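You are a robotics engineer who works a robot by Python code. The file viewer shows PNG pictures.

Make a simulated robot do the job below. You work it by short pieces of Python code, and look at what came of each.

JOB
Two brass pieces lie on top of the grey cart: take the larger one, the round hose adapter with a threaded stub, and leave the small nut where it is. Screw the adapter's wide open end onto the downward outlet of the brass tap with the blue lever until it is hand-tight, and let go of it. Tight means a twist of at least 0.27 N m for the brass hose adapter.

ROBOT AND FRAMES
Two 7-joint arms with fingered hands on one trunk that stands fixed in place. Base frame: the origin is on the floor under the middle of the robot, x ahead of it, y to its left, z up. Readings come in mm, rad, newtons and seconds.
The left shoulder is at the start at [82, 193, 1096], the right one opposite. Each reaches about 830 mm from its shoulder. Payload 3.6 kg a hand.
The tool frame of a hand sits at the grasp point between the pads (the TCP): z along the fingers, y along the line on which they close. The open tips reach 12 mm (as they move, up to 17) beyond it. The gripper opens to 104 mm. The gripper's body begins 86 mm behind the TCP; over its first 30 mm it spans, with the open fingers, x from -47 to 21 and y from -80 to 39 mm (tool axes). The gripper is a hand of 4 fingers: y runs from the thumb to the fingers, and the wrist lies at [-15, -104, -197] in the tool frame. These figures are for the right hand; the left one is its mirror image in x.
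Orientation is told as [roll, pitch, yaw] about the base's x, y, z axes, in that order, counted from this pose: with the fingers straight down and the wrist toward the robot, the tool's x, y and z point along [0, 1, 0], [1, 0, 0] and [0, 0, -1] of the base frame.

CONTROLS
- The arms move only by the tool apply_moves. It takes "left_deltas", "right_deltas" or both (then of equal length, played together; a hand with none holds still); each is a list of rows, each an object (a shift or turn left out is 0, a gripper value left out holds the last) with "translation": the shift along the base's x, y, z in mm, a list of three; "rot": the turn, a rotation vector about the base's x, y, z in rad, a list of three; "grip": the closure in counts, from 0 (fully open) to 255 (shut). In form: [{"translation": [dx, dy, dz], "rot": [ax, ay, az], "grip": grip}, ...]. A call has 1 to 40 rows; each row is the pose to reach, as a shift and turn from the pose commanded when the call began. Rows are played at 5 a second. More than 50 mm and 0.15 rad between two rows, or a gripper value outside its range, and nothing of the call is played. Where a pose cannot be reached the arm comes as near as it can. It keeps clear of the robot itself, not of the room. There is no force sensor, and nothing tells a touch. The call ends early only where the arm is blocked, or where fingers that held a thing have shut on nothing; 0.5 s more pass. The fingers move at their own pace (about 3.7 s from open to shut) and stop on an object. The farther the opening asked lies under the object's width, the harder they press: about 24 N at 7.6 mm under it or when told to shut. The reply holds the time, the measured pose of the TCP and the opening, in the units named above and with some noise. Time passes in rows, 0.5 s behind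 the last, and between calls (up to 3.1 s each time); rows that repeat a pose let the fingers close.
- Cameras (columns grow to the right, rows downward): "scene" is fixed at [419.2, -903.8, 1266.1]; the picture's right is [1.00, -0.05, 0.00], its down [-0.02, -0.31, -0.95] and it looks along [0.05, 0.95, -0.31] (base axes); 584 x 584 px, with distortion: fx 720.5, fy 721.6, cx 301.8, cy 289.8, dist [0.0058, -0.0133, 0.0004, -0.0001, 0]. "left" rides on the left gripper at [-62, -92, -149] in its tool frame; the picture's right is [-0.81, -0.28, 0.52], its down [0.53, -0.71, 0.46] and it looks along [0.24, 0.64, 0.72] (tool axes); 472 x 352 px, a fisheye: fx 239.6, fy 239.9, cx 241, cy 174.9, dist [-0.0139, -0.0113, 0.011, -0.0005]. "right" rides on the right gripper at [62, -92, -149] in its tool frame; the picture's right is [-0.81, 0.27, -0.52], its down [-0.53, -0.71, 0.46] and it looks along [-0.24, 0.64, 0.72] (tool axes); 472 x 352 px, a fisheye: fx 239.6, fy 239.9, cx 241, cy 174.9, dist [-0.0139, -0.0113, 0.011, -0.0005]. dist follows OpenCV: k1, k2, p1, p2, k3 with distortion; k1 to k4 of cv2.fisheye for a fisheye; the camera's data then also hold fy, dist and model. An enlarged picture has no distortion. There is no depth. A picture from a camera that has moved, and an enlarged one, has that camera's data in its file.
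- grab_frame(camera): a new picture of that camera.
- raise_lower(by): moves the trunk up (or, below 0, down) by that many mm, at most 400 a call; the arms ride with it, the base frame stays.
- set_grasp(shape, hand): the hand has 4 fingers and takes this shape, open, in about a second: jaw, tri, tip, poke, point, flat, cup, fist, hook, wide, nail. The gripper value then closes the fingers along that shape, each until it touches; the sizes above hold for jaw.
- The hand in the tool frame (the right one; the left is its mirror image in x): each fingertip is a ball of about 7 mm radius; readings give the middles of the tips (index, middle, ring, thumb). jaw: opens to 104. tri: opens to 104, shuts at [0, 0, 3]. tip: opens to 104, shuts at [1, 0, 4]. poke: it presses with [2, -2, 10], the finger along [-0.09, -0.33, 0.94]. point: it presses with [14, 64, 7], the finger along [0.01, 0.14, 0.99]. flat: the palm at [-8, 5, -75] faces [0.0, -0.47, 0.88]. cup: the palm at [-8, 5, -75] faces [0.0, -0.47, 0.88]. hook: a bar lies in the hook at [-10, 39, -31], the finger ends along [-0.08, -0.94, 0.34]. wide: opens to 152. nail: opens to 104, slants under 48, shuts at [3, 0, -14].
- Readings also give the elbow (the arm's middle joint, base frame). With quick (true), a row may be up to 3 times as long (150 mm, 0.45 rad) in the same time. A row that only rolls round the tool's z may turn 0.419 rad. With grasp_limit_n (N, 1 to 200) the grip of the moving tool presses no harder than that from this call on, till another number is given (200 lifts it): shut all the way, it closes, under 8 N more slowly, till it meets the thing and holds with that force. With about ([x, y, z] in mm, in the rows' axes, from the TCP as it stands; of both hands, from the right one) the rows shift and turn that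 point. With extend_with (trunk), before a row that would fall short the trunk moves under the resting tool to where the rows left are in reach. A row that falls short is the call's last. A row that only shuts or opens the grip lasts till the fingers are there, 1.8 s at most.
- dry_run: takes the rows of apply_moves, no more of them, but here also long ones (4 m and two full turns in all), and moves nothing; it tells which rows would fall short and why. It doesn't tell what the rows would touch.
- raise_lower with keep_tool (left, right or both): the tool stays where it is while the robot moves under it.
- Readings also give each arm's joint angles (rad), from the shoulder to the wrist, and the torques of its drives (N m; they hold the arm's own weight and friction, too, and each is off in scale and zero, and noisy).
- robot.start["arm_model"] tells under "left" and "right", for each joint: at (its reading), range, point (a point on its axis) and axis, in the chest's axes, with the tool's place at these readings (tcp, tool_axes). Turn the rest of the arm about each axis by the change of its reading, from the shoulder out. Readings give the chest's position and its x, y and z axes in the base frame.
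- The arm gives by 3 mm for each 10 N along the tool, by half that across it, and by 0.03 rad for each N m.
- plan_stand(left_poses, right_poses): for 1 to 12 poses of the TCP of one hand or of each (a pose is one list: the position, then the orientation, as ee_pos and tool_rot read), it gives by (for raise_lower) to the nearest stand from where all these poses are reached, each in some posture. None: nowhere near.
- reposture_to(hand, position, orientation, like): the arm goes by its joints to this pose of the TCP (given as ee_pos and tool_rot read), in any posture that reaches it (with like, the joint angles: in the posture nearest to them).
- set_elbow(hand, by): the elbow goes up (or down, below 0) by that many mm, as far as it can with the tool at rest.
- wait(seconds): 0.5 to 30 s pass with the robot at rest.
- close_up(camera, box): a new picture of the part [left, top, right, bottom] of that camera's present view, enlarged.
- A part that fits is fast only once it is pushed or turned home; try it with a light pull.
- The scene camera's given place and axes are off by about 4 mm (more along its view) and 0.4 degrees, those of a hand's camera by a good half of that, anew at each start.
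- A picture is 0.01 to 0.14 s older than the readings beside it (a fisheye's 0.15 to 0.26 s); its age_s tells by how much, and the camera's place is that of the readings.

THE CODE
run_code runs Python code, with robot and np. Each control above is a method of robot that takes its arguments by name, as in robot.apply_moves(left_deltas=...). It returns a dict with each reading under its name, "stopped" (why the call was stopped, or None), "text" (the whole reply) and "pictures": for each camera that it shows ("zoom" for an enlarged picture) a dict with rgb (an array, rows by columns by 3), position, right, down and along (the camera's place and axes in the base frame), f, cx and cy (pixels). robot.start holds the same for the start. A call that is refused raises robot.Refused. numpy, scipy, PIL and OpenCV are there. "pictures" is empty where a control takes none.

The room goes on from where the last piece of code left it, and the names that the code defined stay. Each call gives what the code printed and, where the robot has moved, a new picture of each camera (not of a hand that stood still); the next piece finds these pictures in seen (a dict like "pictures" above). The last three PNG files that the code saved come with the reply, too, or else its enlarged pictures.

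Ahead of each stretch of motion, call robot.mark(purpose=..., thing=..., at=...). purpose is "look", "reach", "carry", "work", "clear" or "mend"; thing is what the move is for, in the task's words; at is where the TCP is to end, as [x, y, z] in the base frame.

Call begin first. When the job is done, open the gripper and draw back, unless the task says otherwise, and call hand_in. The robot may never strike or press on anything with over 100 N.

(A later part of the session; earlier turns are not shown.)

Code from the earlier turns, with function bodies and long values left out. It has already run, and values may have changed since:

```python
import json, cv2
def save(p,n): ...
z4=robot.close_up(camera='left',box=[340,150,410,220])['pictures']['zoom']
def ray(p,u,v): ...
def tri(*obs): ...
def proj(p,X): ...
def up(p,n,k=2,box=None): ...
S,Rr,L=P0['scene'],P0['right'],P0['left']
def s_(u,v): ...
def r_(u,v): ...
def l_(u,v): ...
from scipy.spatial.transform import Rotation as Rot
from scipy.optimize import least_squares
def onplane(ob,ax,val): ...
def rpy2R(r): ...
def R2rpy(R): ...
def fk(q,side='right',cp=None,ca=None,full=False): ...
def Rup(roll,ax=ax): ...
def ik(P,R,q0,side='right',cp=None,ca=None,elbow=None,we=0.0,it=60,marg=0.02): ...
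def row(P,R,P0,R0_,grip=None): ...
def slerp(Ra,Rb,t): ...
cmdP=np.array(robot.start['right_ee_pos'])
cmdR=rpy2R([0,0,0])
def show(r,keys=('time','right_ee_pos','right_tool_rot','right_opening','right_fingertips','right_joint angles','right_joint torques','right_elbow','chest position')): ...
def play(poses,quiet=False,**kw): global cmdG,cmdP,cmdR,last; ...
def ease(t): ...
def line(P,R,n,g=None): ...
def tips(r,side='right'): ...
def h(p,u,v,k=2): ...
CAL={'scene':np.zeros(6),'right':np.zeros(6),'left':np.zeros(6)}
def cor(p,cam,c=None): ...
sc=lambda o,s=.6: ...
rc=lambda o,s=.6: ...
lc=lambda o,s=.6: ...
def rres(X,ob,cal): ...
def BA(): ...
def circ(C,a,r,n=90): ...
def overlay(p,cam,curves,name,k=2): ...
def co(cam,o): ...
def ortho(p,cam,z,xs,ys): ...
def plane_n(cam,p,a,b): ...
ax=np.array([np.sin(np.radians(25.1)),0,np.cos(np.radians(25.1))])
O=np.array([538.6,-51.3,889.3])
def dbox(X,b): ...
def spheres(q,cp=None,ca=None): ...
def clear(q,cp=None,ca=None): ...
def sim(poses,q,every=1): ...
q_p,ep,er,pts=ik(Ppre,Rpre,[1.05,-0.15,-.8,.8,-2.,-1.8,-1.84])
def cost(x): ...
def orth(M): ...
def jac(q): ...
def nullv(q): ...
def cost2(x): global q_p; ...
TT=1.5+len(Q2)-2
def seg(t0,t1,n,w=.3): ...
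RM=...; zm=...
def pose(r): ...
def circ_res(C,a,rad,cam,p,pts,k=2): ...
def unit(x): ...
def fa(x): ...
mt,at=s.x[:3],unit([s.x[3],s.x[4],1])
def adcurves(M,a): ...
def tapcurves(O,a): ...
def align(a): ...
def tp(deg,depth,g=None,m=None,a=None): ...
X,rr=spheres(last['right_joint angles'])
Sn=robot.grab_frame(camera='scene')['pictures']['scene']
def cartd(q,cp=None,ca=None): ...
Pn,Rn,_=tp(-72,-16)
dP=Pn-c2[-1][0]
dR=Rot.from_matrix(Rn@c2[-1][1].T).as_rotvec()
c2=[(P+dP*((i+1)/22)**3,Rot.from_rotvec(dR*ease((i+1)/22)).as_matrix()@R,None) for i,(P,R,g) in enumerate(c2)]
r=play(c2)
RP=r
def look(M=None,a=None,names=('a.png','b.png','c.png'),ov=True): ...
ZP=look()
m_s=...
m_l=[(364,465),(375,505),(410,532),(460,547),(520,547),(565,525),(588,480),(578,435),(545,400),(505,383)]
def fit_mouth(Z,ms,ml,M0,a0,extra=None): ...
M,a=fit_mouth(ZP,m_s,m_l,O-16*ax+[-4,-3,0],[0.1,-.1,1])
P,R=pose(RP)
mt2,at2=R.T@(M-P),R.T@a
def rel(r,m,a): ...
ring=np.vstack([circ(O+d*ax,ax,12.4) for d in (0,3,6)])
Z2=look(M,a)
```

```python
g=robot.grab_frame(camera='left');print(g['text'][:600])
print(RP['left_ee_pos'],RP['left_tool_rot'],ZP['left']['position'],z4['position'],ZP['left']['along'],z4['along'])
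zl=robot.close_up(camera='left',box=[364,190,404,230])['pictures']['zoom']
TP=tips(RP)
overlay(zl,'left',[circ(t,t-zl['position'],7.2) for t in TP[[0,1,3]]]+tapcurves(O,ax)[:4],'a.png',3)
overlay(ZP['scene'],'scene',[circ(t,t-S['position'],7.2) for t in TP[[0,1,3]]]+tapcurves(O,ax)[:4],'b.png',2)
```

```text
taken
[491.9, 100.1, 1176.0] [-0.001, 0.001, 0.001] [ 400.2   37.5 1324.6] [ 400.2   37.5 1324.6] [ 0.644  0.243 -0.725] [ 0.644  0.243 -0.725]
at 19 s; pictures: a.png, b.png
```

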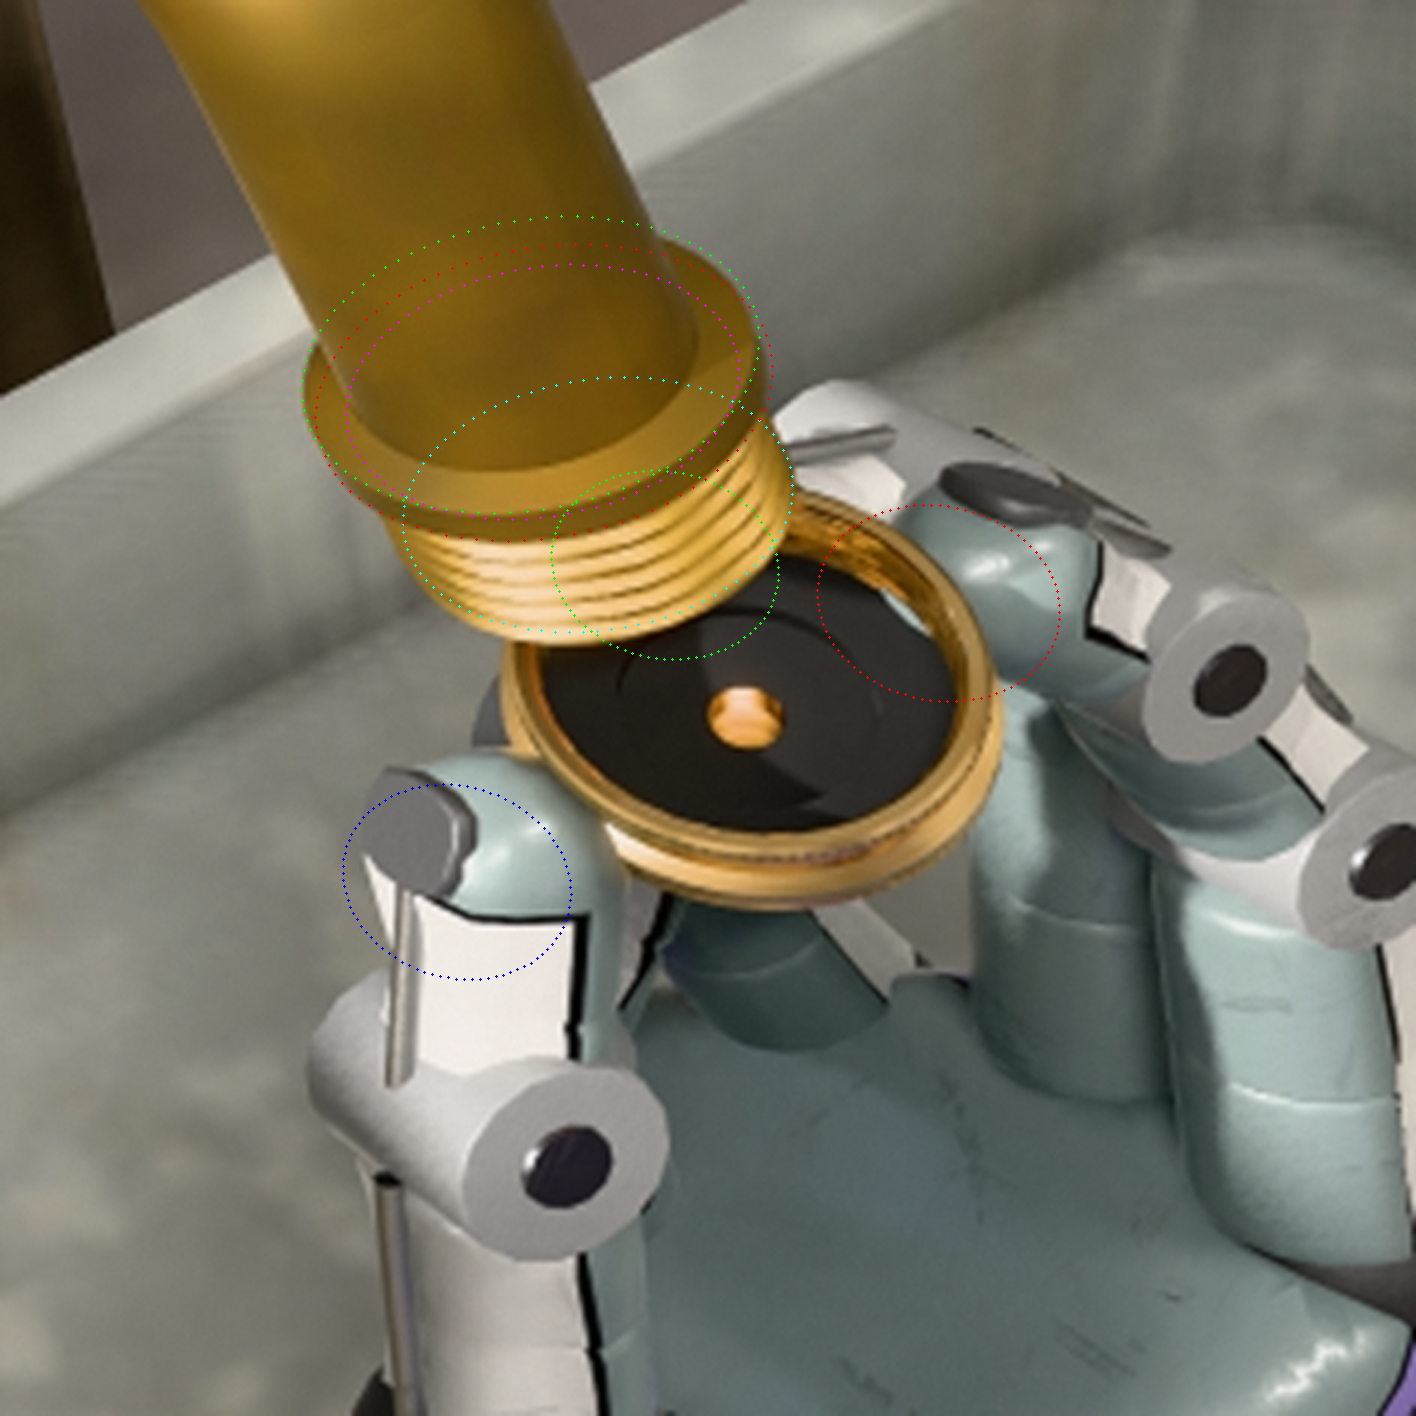

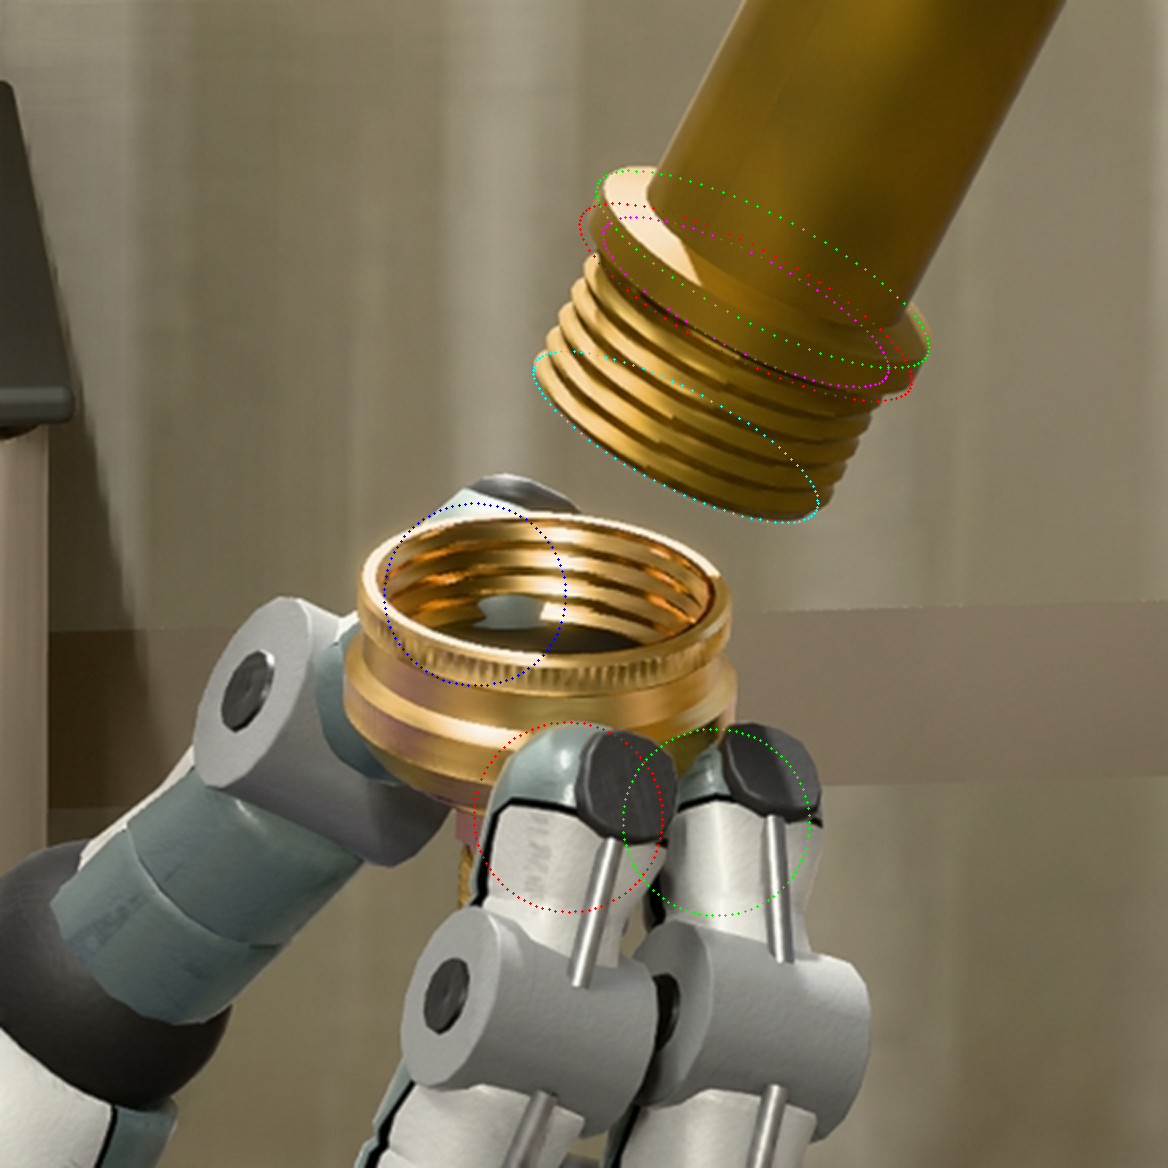

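```python
q=cor(zl,'left');uv=proj(q,O)[0]+np.array([-2.5,9])/3;o,d=ray(q,*uv);e=(O-o)-((O-o)@d)*d
CAL['left'][:3]+=np.array([q['right']@e,q['down']@e,q['along']@e]);print(e)
print(tri(co('scene',h(ZP['scene'],544.5,587)),co('left',h(zl,746,667,3))))
m_l3=[(522,655),(535,722),(590,780),(680,820),(775,833),(870,815),(940,765),(968,700),(955,625),(900,552),(820,510)]
def f(x):
    a=unit([x[3],x[4],1]);M=x[:3]
    return np.r_[circ_res(M,a,x[5],'scene',ZP['scene'],m_s),circ_res(M+[x[6],0,0],a,x[7],'left',zl,m_l3,3)*.5,rres(M+[x[6],0,0]-x[8]*a,lc(h(zl,745,717,3),.7),CAL),(x[8]-hd)*.5,x[6]*.1]
P,R=pose(RM);o,d=ray(*co('scene',h(zm,657,603)));hd=min(np.arange(5,20,.1),key=lambda t:np.linalg.norm(np.cross(P+R@(mt-t*at)-o,d)));print('hole depth',hd)
s=least_squares(f,np.r_[M,.06,.04,13,0,13,hd],x_scale=[1,1,1,.05,.05,1,1,1,1]);print(s.x,s.fun.round(2))
M,a=s.x[:3],unit([s.x[3],s.x[4],1])
P,R=pose(RP);mt2,at2=R.T@(M-P),R.T@a;print(mt2,at2)
mc2,ac2=cmdR.T@(M-cmdP),cmdR.T@a
for d0 in (-60,-50,-40):
    Pn,Rn,_=tp(d0,-3,m=mc2,a=ac2);print(d0,Rot.from_matrix(Rn@cmdR.T).as_rotvec())
    qe=sim(line(Pn,Rn,6),last['right_joint angles'],5)
for d in range(-40,81,5):
    qe,ep,er,pts=ik(*tp(d,0,m=mc2,a=ac2)[:2],qe,marg=0)
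    if d%10==0: print(d,qe.round(2),pts[3].round(),pts[5].round(),round(cartd(qe)))
```

```text
[ 0.411 -0.493  0.229]
(array([527.805, -54.48 , 878.183]), [0.41, 0.41])
hole depth 11.599999999999977
[528.312 -54.266 878.205   0.057   0.026  12.822  -0.306  13.364  11.492] [ 0.21 -0.09 -0.05  0.02  0.01 -0.09 -0.08  0.1   0.06  0.03 -0.1  -0.11
 -0.15 -0.02 -0.17  0.12 -0.03 -0.24 -0.15  0.08  0.24  0.19 -0.01 -0.01
 -0.13  0.19 -0.16  0.08 -0.05 -0.03]
[ 8.452  5.573 14.049] [ 0.343 -0.178  0.922]
-60 [0.078 0.382 0.201]
0 [527. -46. 863.] [ 1.16 -0.13 -1.26  0.73 -1.52 -2.   -1.87] 0.0 el [ 261. -125.  848.] {'box': 25, 'rimN': 66, 'rimL': 36, 'tap': 50}
5 [529. -43. 873.] [ 1.06  0.13 -1.28  1.43 -1.38 -1.78 -2.28] 0.0 el [ 237. -206.  824.] {'box': 38, 'tap': 39}
-50 [0.121 0.381 0.371]
0 [527. -46. 863.] [ 1.16 -0.12 -1.27  0.75 -1.52 -1.99 -1.87] 0.0 el [ 260. -128.  847.] {'box': 26, 'rimN': 65, 'rimL': 37, 'tap': 50}
5 [528. -44. 874.] [ 1.05  0.22 -1.31  1.56 -1.33 -1.68 -2.2 ] 0.0 el [ 232. -233.  825.] {'cart': 63, 'box': 60, 'tap': 39}
-40 [0.163 0.378 0.542]
0 [527. -46. 863.] [ 1.16 -0.11 -1.27  0.76 -1.52 -1.98 -1.87] 0.0 el [ 260. -131.  846.] {'box': 27, 'rimN': 65, 'rimL': 38, 'tap': 50}
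5 [527. -45. 874.] [ 1.05  0.31 -1.34  1.66 -1.3  -1.58 -2.1 ] 0.0 el [ 229. -261.  829.] {'cart': 45, 'tap': 39}
-40 [ 1.05  0.31 -1.33  1.67 -1.29 -1.58 -2.11] [ 230. -261.  829.] [331.   6. 784.] 56
-30 [ 1.06  0.4  -1.36  1.75 -1.27 -1.46 -1.99] [ 228. -288.  837.] [324. -19. 787.] 42
-20 [ 1.08  0.49 -1.38  1.81 -1.26 -1.34 -1.85] [ 227. -314.  847.] [321. -46. 788.] 32
-10 [ 1.1   0.57 -1.41  1.84 -1.28 -1.22 -1.68] [ 227. -337.  859.] [322. -73. 788.] 28
0 [ 1.13  0.64 -1.44  1.85 -1.34 -1.1  -1.47] [ 228. -356.  873.] [328. -99. 785.] 20
10 [ 1.17  0.7  -1.47  1.83 -1.44 -1.   -1.23] [ 231. -371.  886.] [ 337. -124.  781.] 5
20 [ 1.22  0.74 -1.51  1.79 -1.6  -0.94 -0.94] [ 236. -381.  899.] [ 351. -146.  775.] -10
30 [ 1.29  0.76 -1.57  1.72 -1.78 -0.93 -0.63] [ 244. -385.  910.] [ 367. -166.  767.] -27
40 [ 1.36  0.75 -1.65  1.62 -1.95 -0.98 -0.33] [ 256. -384.  920.] [ 387. -182.  758.] -40
50 [ 1.42  0.72 -1.72  1.51 -2.1  -1.08 -0.06] [ 270. -376.  926.] [ 408. -194.  748.] -44
60 [ 1.47  0.66 -1.77  1.37 -2.21 -1.21  0.17] [ 284. -362.  927.] [ 432. -202.  737.] -40
70 [ 1.49  0.59 -1.81  1.21 -2.29 -1.37  0.38] [ 297. -343.  925.] [ 456. -206.  725.] -30
80 [ 1.5   0.49 -1.84  1.02 -2.34 -1.55  0.57] [ 308. -316.  918.] [ 480. -204.  714.] -16
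at 19 s; pictures: none, as the robot has not moved
```

```python
def camgap(q):
    X,r=spheres(q);P,R=fk(q);c=P+R@np.array([66,-100,-160])
    return (np.linalg.norm(X[6:11]-c,axis=1)-r[6:11]).min()-14
def lowq(P,R,q): 
    return ik(P,R,q,elbow=np.array([82,-193,-3000.]),we=.03,it=150)[0]
def scan(q,ds,fn,every=10):
    for d in ds:
        q,ep,er,pts=ik(*fn(d)[:2],q,marg=0)
        if d%every==0: print(d,q.round(2),pts[3].round(),pts[5].round(),'cart',round(cartd(q)),'cam',round(camgap(q)),'box',clear(q)['box'])
    return q
print(camgap(last['right_joint angles']))
fn=lambda d:tp(d,-2,m=mc2,a=ac2)
q=sim(line(*fn(-55)[:2],8),last['right_joint angles'],9);print(camgap(q))
q=lowq(*fn(-55)[:2],q);scan(q,range(-55,101,5),fn,5);
```

```text
-32.78098028665271
0 [527. -47. 863.] [ 1.17 -0.14 -1.26  0.7  -1.52 -2.   -1.84] 0.0 el [ 261. -121.  850.] {'box': 26, 'rimN': 66, 'rimL': 35, 'tap': 51}
7 [529. -44. 875.] [ 1.06  0.18 -1.3   1.5  -1.35 -1.73 -2.25] 0.0 el [ 235. -220.  825.] {'box': 48, 'tap': 38}
5.404285240426759
-55 [ 0.66 -0.08 -0.72  1.5  -1.88 -1.23 -2.22] [ 131. -150.  791.] [348.  42. 774.] cart 204 cam 22 box 48
-50 [ 0.64 -0.04 -0.73  1.56 -1.84 -1.16 -2.2 ] [ 125. -162.  788.] [341.  30. 777.] cart 200 cam 23 box 60
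-45 [ 0.63  0.01 -0.74  1.61 -1.8  -1.1  -2.16] [ 121. -175.  787.] [335.  19. 780.] cart 195 cam 24 box 72
-40 [ 0.61  0.05 -0.74  1.66 -1.76 -1.04 -2.13] [ 117. -189.  786.] [330.   6. 782.] cart 190 cam 25 box 85
-35 [ 0.6   0.1  -0.75  1.71 -1.72 -0.98 -2.09] [ 114. -203.  786.] [326.  -6. 784.] cart 182 cam 26 box 98
-30 [ 0.6   0.14 -0.75  1.75 -1.68 -0.92 -2.04] [ 112. -217.  786.] [323. -19. 785.] cart 171 cam 27 box 111
-25 [ 0.6   0.19 -0.76  1.78 -1.65 -0.86 -1.99] [ 112. -232.  788.] [321. -33. 786.] cart 159 cam 28 box 125
-20 [ 0.6   0.24 -0.76  1.81 -1.63 -0.81 -1.92] [ 112. -247.  790.] [320. -46. 787.] cart 146 cam 29 box 138
-15 [ 0.61  0.29 -0.77  1.83 -1.61 -0.75 -1.84] [ 114. -263.  793.] [320. -59. 787.] cart 133 cam 30 box 151
-10 [ 0.62  0.34 -0.78  1.84 -1.61 -0.71 -1.75] [ 117. -278.  798.] [321. -73. 786.] cart 120 cam 30 box 161
-5 [ 0.64  0.39 -0.79  1.85 -1.62 -0.66 -1.64] [ 122. -293.  803.] [324. -86. 785.] cart 106 cam 31 box 166
0 [ 0.66  0.44 -0.81  1.85 -1.65 -0.62 -1.52] [ 128. -307.  809.] [327. -99. 784.] cart 92 cam 32 box 167
5 [ 0.69  0.49 -0.84  1.84 -1.7  -0.6  -1.37] [ 135. -322.  816.] [ 331. -112.  781.] cart 77 cam 33 box 168
10 [ 0.73  0.54 -0.88  1.83 -1.76 -0.59 -1.21] [ 144. -335.  825.] [ 336. -124.  779.] cart 62 cam 34 box 168
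15 [ 0.78  0.59 -0.93  1.81 -1.84 -0.59 -1.03] [ 155. -348.  835.] [ 343. -135.  776.] cart 46 cam 35 box 169
20 [ 0.84  0.64 -0.99  1.78 -1.92 -0.61 -0.85] [ 167. -359.  845.] [ 350. -146.  773.] cart 31 cam 36 box 169
25 [ 0.9   0.67 -1.06  1.75 -2.   -0.64 -0.67] [ 179. -367.  856.] [ 358. -157.  769.] cart 16 cam 37 box 169
30 [ 0.96  0.7  -1.13  1.71 -2.08 -0.68 -0.5 ] [ 191. -374.  866.] [ 366. -166.  765.] cart 2 cam 38 box 169
35 [ 1.03  0.72 -1.2   1.67 -2.16 -0.74 -0.34] [ 203. -377.  874.] [ 376. -175.  761.] cart -10 cam 40 box 169
40 [ 1.09  0.72 -1.26  1.62 -2.23 -0.79 -0.2 ] [ 214. -378.  882.] [ 386. -182.  756.] cart -21 cam 43 box 169
45 [ 1.14  0.72 -1.32  1.56 -2.3  -0.86 -0.06] [ 225. -377.  888.] [ 396. -189.  751.] cart -31 cam 45 box 168
50 [ 1.19  0.71 -1.37  1.5  -2.36 -0.93  0.07] [ 235. -375.  892.] [ 408. -194.  746.] cart -37 cam 48 box 168
55 [ 1.23  0.69 -1.41  1.44 -2.41 -1.01  0.19] [ 244. -370.  895.] [ 419. -199.  740.] cart -41 cam 50 box 167
60 [ 1.27  0.67 -1.45  1.36 -2.45 -1.09  0.29] [ 253. -363.  897.] [ 431. -202.  735.] cart -40 cam 53 box 166
65 [ 1.3   0.64 -1.48  1.29 -2.49 -1.18  0.4 ] [ 262. -355.  898.] [ 443. -204.  729.] cart -42 cam 55 box 166
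70 [ 1.32  0.6  -1.51  1.2  -2.52 -1.27  0.49] [ 271. -345.  898.] [ 455. -206.  723.] cart -41 cam 57 box 165
75 [ 1.34  0.56 -1.53  1.11 -2.55 -1.37  0.58] [ 279. -333.  897.] [ 467. -205.  718.] cart -33 cam 59 box 163
80 [ 1.36  0.51 -1.55  1.01 -2.57 -1.47  0.67] [ 287. -318.  895.] [ 479. -204.  712.] cart -23 cam 61 box 162
85 [ 1.38  0.45 -1.56  0.9  -2.59 -1.58  0.75] [ 294. -302.  893.] [ 491. -202.  706.] cart -11 cam 62 box 161
90 [ 1.39  0.38 -1.57  0.77 -2.6  -1.69  0.84] [ 301. -281.  891.] [ 503. -198.  701.] cart 5 cam 63 box 160
95 [ 1.4   0.29 -1.57  0.61 -2.6  -1.82  0.94] [ 308. -255.  888.] [ 515. -193.  696.] cart 24 cam 63 box 158
100 [ 1.4   0.15 -1.56  0.34 -2.59 -2.    1.07] [ 313. -211.  886.] [ 526. -188.  690.] cart 51 cam 62 box 157
at 19 s; pictures: none, as the robot has not moved
```

```python
def mline(Pn,Rn,m,n,g=None):
    M0=cmdP+cmdR@m;M1=Pn+Rn@m;out=[]
    for i in range(1,n+1):
        t=ease(i/n);R=slerp(cmdR,Rn,t);out.append((M0+(M1-M0)*t-R@m,R,g))
    return out
Pn,Rn,_=tp(-60,-5,m=mc2,a=ac2)
ps=mline(Pn,Rn,mc2,7)
print([np.linalg.norm(circ(P_+R_@mc2,R_@ac2,14)[:,None]-ring[None],axis=2).min().round(1) for P_,R_,g in ps])
robot.mark(purpose='mend',thing='brass hose adapter',at=[float(x) for x in Pn])
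r=play(ps,grasp_limit_n=8);R3=r
Z3=look(cmdP+cmdR@mc2,cmdR@ac2)
```

```text
[np.float64(9.3), np.float64(8.6), np.float64(7.6), np.float64(6.6), np.float64(5.9), np.float64(5.4), np.float64(5.2)]
stopped: None
   time 20.2
   right_ee_pos [528.4, -43.3, 872.3]
   right_tool_rot [2.371, 0.366, -1.196]
   right_opening 24.9
   right_fingertips [[8.4, 23.0, 4.0], [-9.1, 17.0, 2.6], [-25.6, -3.8, -66.0], [0.2, -17.0, 1.8]]
   right_joint angles [1.012, 0.117, -1.216, 1.424, -1.436, -1.724, -2.29]
   right_joint torques [10.19, -3.99, 3.02, 4.91, -1.08, 0.08, -0.06]
   right_elbow [226.0, -203.3, 821.5]
   chest position [65.9, -0.1, 1108.4]
  err pos [0.272 0.196 0.704] rot [-0.004  0.001 -0.   ]
at 20 s; pictures: scene, right, a.png, b.png, c.png
```

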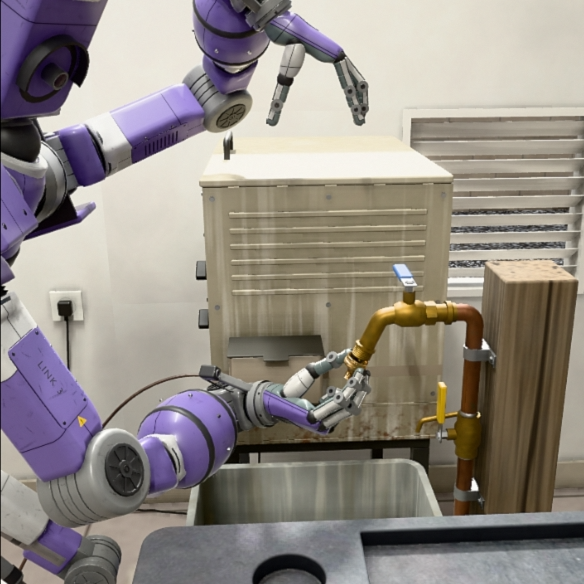

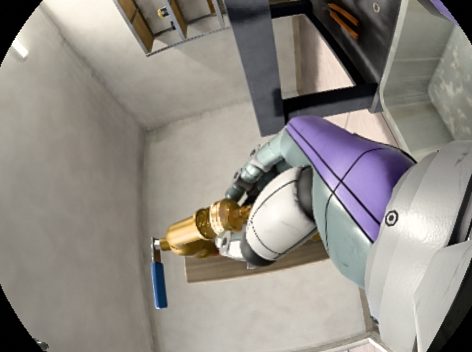

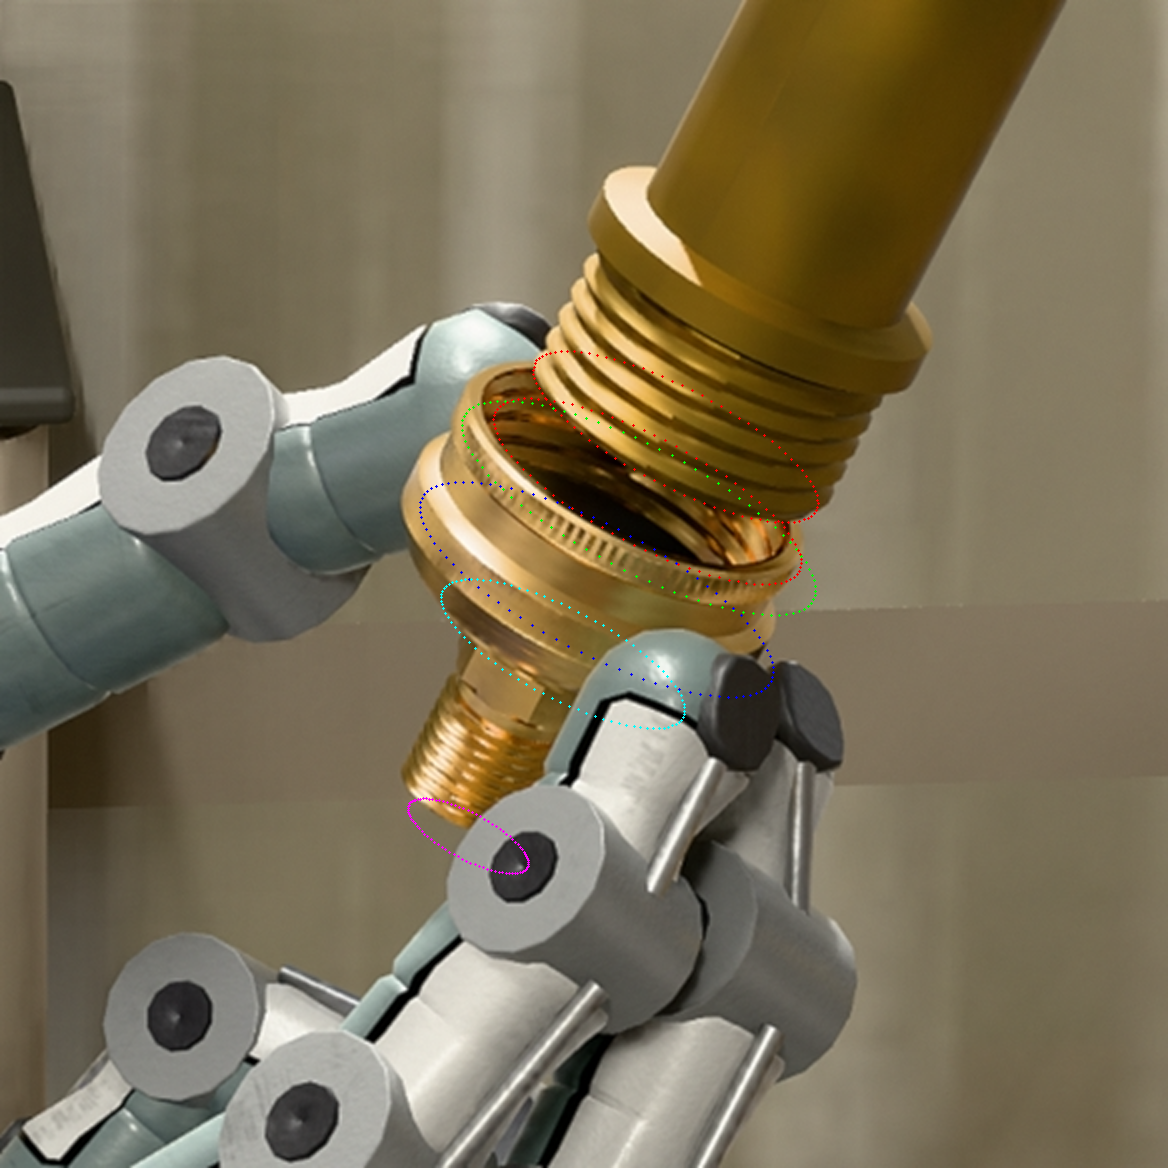

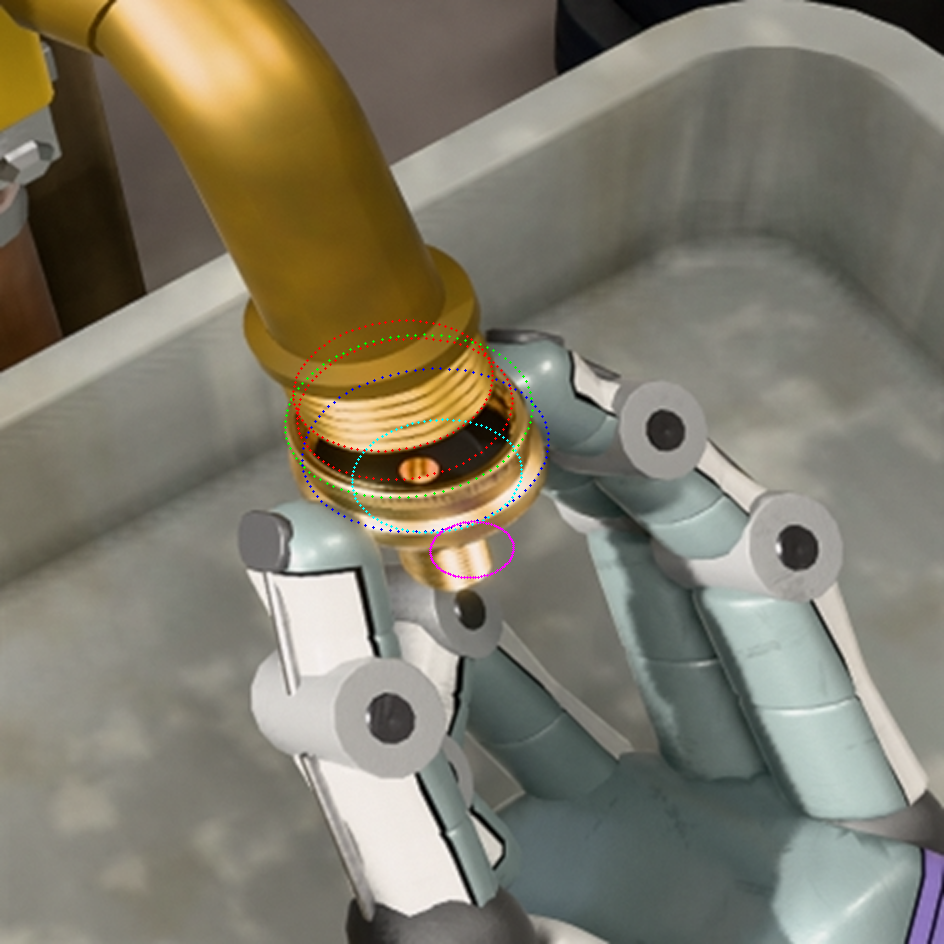

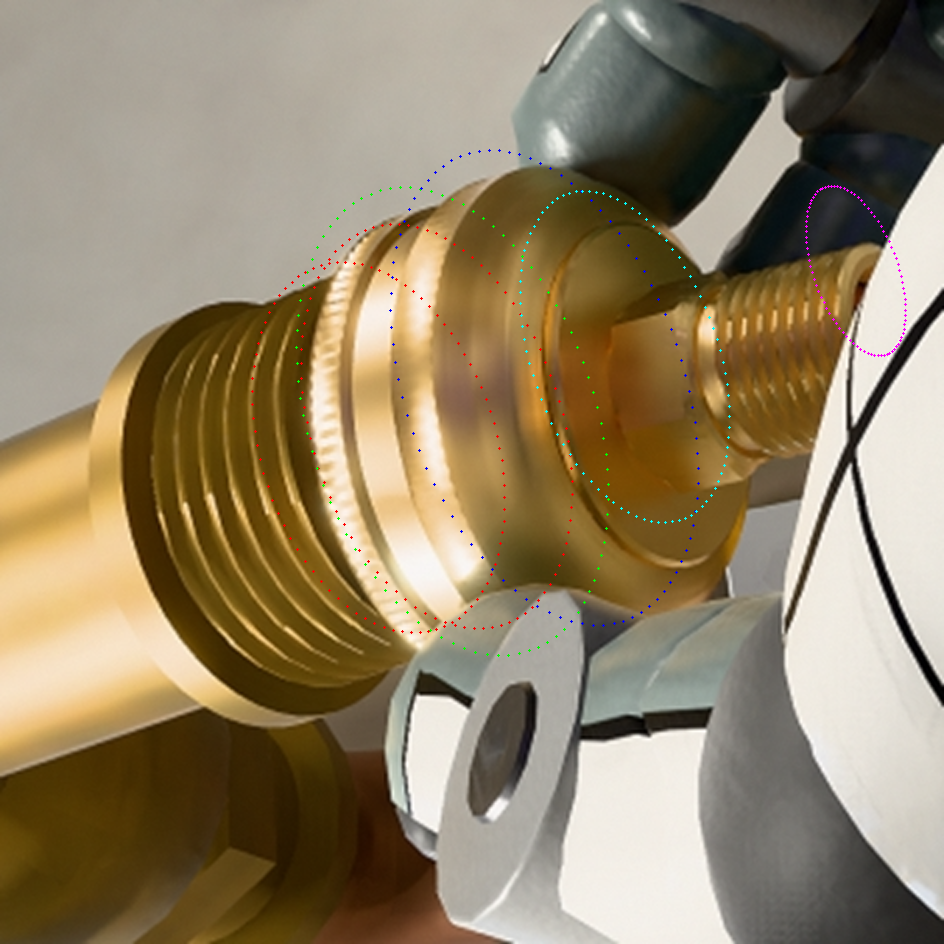

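```python
robot.mark(purpose='carry',thing='brass hose adapter',at=[float(x) for x in cmdP+5*ax])
r=robot.set_elbow(hand='right',by=-30);last=r;R4=r;show(r);print(r['text'][:300])
Z4=look(ov=False)
```

```text
stopped: None
   time 21.0
   right_ee_pos [528.5, -43.2, 872.3]
   right_tool_rot [2.375, 0.365, -1.195]
   right_opening 24.9
   right_fingertips [[8.4, 23.0, 4.0], [-9.1, 17.0, 2.6], [-25.6, -3.8, -66.0], [0.2, -17.0, 1.8]]
   right_joint angles [0.874, 0.047, -1.012, 1.422, -1.62, -1.559, -2.297]
   right_joint torques [9.27, -4.61, 1.81, 5.04, -1.17, -0.05, 0.03]
   right_elbow [191.0, -179.8, 803.5]
   chest position [65.8, 0.1, 1108.3]
time: 21.0
left_ee_pos: [491.7, 100.1, 1176.3]
left_tool_rot: [-0.001, 0.001, 0.001]
left_opening: 103.8
left_shape: jaw
left_fingertips: [[-5.6, 57.8, 2.8], [10.7, 59.1, 4.1], [27.6, 59.3, -0.3], [-0.1, -59.1, 1.9]]
left_joint angles: [2.442, 0.559, -0.986, 1.803, 1.353, -2.011, 1.108]
left_joint t
at 21 s; pictures: scene, a.png, b.png, c.png
```

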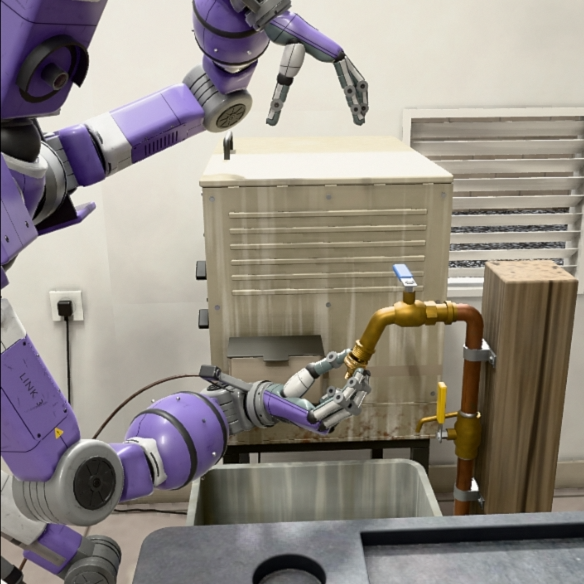

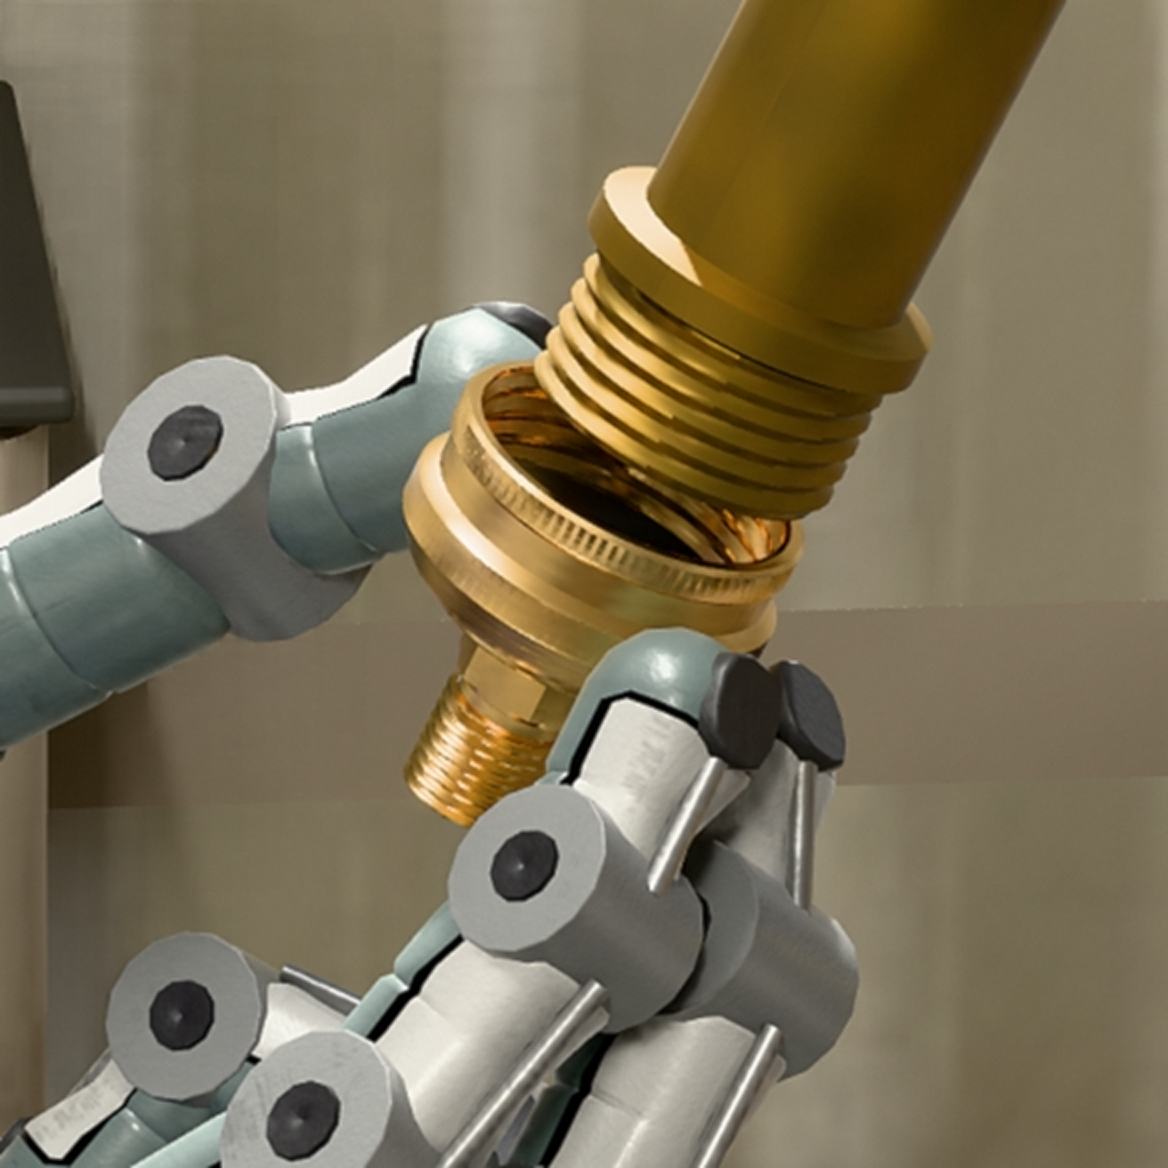

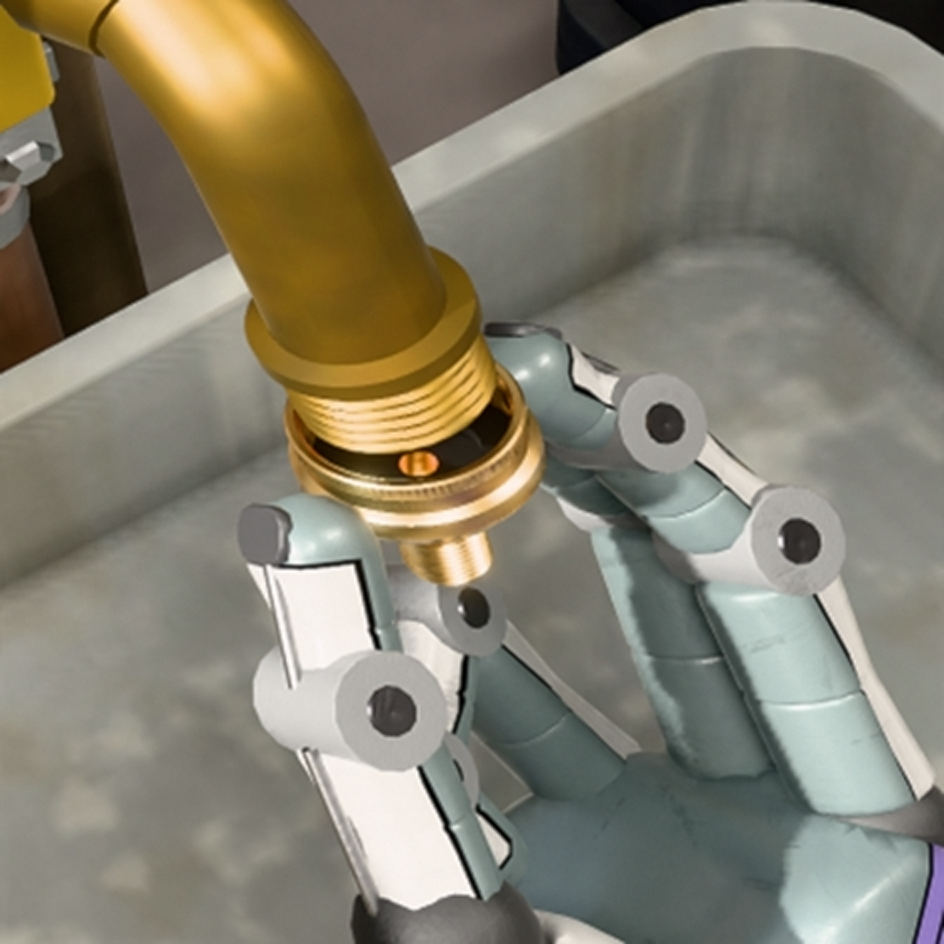

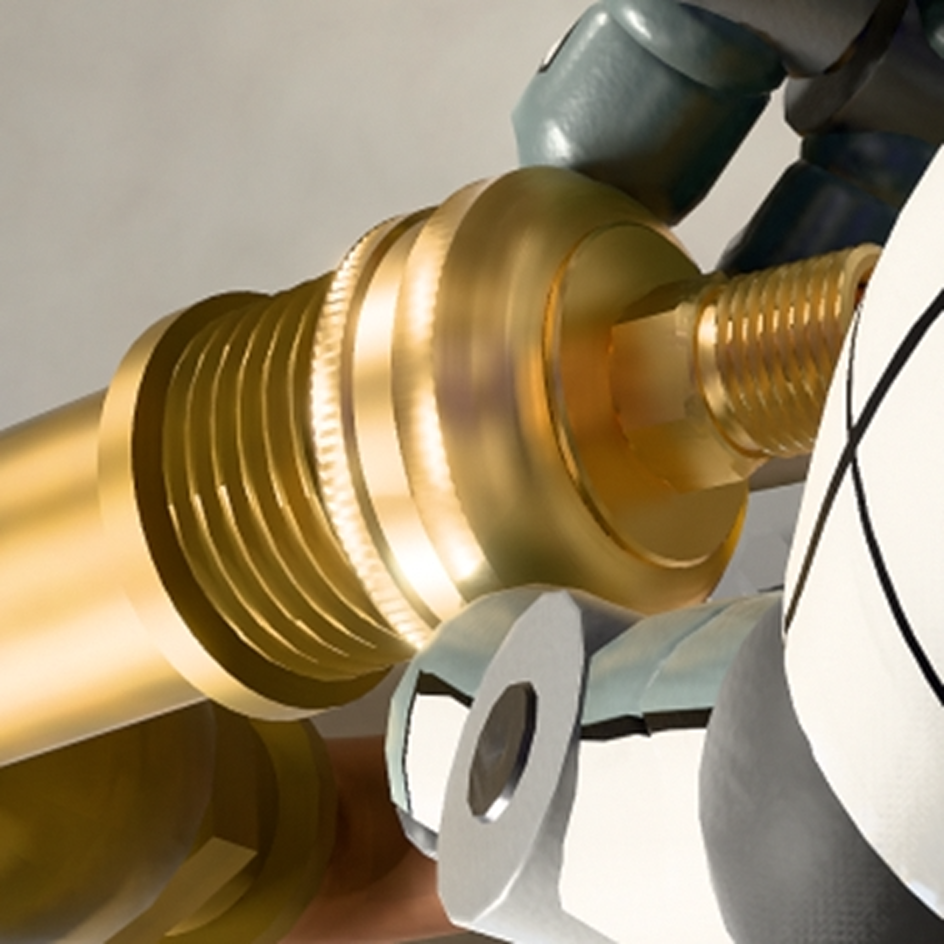

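```python
def shifted(p,d):
    q=dict(p);q['cx']=p['cx']+d[0];q['cy']=p['cy']+d[1];return q
def cyl_res(C,a,rad,cam,p,pts,k=2):
    out=[]
    for u,v in pts:
        o,d=ray(cor(p,cam),(u+.5)/k-.5,(v+.5)/k-.5);n=unit(np.cross(d,a));out.append(abs((C-o)@n)-rad)
    return np.array(out)
col_s=[(604,185),(625,168),(620,222),(670,275),(740,320),(820,353),(890,364),(928,350),(920,315)]
col_l=[(246,310),(265,352),(320,368),(380,365),(440,337),(472,295),(465,265)]
col_r=[(133,450),(140,380),(175,320),(230,292),(145,545),(185,630),(240,690),(295,710),(350,700)]
ex=np.array([ax[2],0,-ax[0]]);ey=np.array([0,1.,0])
def f(x):
    M=x[:3];a=unit([x[3],x[4],1]);pl=shifted(Z4['left'],x[5:7]);pr=shifted(Z4['right'],x[7:9]);ps_=Z4['scene'];hc,rc_,dx=x[9:12];Oo=O+dx*ex
    return np.r_[circ_res(Oo+hc*ax,ax,rc_,'scene',ps_,col_s),circ_res(Oo+hc*ax,ax,rc_,'left',pl,col_l),circ_res(Oo+(hc-3)*ax,ax,rc_,'right',pr,col_r),
     circ_res(M,a,13.0,'scene',ps_,[(484,400),(492,378),(520,368),(495,440),(540,490),(600,528),(660,553),(720,566),(765,562),(790,540)]),
     circ_res(M-31.3*a,a,5.55,'scene',ps_,[(404,772),(440,812),(465,825)]),
     circ_res(M-15*a,a,10.6,'right',pr,[(545,350),(552,280),(585,235),(630,222),(670,238),(555,430),(590,505),(640,553),(690,566),(730,540),(747,495)]),
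     cyl_res(M,a,5.6,'right',pr,[(725,275),(850,248),(770,458),(812,453)]),
     circ_res(M-31.3*a,a,5.55,'left',pl,[(415,572),(445,585),(480,577),(492,555)]),
     circ_res(M,a,13.0,'left',pl,[(300,420),(315,455),(360,475),(410,477),(460,462),(500,430),(512,400)]),
     rres(M-11.6*a,lc(h(pl,419,464),1),CAL)]
s=least_squares(f,np.r_[O-5*ax,.46,-.05,0,0,0,0,15.5,14,0],x_scale=[1,1,1,.05,.05,3,3,3,3,1,1,1]);print(s.x,s.fun.round(2))
M,a=s.x[:3],unit([s.x[3],s.x[4],1]);O=O+s.x[11]*ex;HC,RC=s.x[9:11]
print('offset',(M-O)@ex,(M-O)@ey,(M-O)@ax,'tilt',np.degrees([a@ex,a@ey]))
mc3,ac3=cmdR.T@(M-cmdP),cmdR.T@a;print(mc3,ac3)
def tapcurves(O,a): return [circ(O,a,12.3),circ(O+(HC-3)*a,a,RC),circ(O+HC*a,a,RC),circ(O+40*a,a,11.2)]
overlay(Z4['scene'],'scene',adcurves(M,a)+tapcurves(O,ax),'a.png');overlay(shifted(Z4['left'],s.x[5:7]),'left',adcurves(M,a)+tapcurves(O,ax),'b.png')
zw=robot.close_up(camera='right',box=[155,180,260,285])['pictures']['zoom']
overlay(shifted(zw,s.x[7:9]*zw['f']/Z4['right']['f']),'right',adcurves(M,a)+tapcurves(O,ax),'c.png')
fn=lambda d:tp(d,1,m=mc3,a=ac3)
q=ik(*fn(-60)[:2],last['right_joint angles'])[0];q=scan(q,range(-60,-76,-5),fn,5);scan(q,range(-70,41,5),fn,10);
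```

```text
[535.34  -49.688 885.906   0.453  -0.091   1.817  -4.866  19.406  -0.728
  15.787  13.893   0.567] [ 0.44  0.31  0.26  0.65  0.74  0.57  0.14 -0.33 -0.18 -0.31 -0.05 -0.83
 -0.68 -0.63  0.07 -0.19  0.19 -0.04 -0.07 -0.15 -0.05 -0.24 -0.58 -0.49
 -0.27 -0.41  0.06  0.24 -0.14  0.08 -0.01 -0.12 -0.18 -0.04  0.68 -0.77
 -0.4  -0.33  0.07 -0.2  -0.06 -0.15 -0.26  0.03  0.19  0.4   0.15 -0.15
 -0.06  0.21 -0.18 -0.3  -0.03  0.07  0.6   0.47 -0.43 -0.85  0.46  0.48
  0.28 -0.18 -0.33  0.35  0.1   0.23 -0.01]
offset -2.079076353740639 1.611902687654272 -4.455966953569917 tilt [-0.722 -4.756]
[ 8.188  2.675 14.864] [ 0.392 -0.115  0.913]
-60 [ 0.87  0.11 -1.03  1.48 -1.61 -1.5  -2.34] [ 188. -203.  802.] [353.  33. 767.] cart 126 cam 19 box 57
-65 [ 0.88  0.07 -1.02  1.42 -1.64 -1.56 -2.38] [ 192. -190.  804.] [360.  43. 764.] cart 133 cam 20 box 47
-70 [ 0.9   0.03 -1.    1.35 -1.67 -1.61 -2.41] [ 197. -177.  806.] [368.  52. 760.] cart 140 cam 21 box 38
-75 [ 0.91 -0.01 -0.99  1.28 -1.7  -1.66 -2.44] [ 202. -165.  809.] [376.  60. 756.] cart 147 cam 21 box 29
-70 [ 0.89  0.03 -1.    1.35 -1.67 -1.61 -2.41] [ 196. -177.  806.] [368.  52. 760.] cart 140 cam 21 box 38
-60 [ 0.87  0.11 -1.03  1.48 -1.61 -1.5  -2.34] [ 188. -203.  802.] [353.  33. 767.] cart 127 cam 20 box 57
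-50 [ 0.85  0.2  -1.05  1.59 -1.56 -1.39 -2.25] [ 182. -229.  802.] [341.  11. 773.] cart 113 cam 18 box 79
-40 [ 0.85  0.28 -1.07  1.68 -1.51 -1.29 -2.15] [ 179. -256.  806.] [333. -12. 776.] cart 100 cam 16 box 103
-30 [ 0.85  0.37 -1.09  1.74 -1.47 -1.18 -2.02] [ 179. -282.  813.] [329. -37. 778.] cart 88 cam 15 box 128
-20 [ 0.87  0.46 -1.11  1.78 -1.46 -1.07 -1.86] [ 181. -307.  823.] [329. -62. 778.] cart 78 cam 14 box 153
-10 [ 0.9   0.54 -1.14  1.8  -1.49 -0.97 -1.66] [ 185. -329.  835.] [332. -87. 777.] cart 60 cam 15 box 168
0 [ 0.94  0.6  -1.18  1.79 -1.57 -0.89 -1.42] [ 192. -348.  848.] [ 340. -111.  773.] cart 38 cam 19 box 169
10 [ 1.    0.66 -1.23  1.75 -1.69 -0.84 -1.13] [ 202. -362.  862.] [ 351. -132.  768.] cart 17 cam 22 box 170
20 [ 1.08  0.7  -1.31  1.7  -1.85 -0.83 -0.82] [ 215. -371.  876.] [ 365. -152.  761.] cart -3 cam 27 box 170
30 [ 1.17  0.71 -1.4   1.62 -2.01 -0.88 -0.51] [ 230. -374.  889.] [ 383. -168.  753.] cart -20 cam 32 box 169
40 [ 1.25  0.7  -1.49  1.51 -2.15 -0.98 -0.23] [ 247. -371.  898.] [ 402. -181.  744.] cart -32 cam 37 box 167
at 21 s; pictures: a.png, b.png, c.png
```

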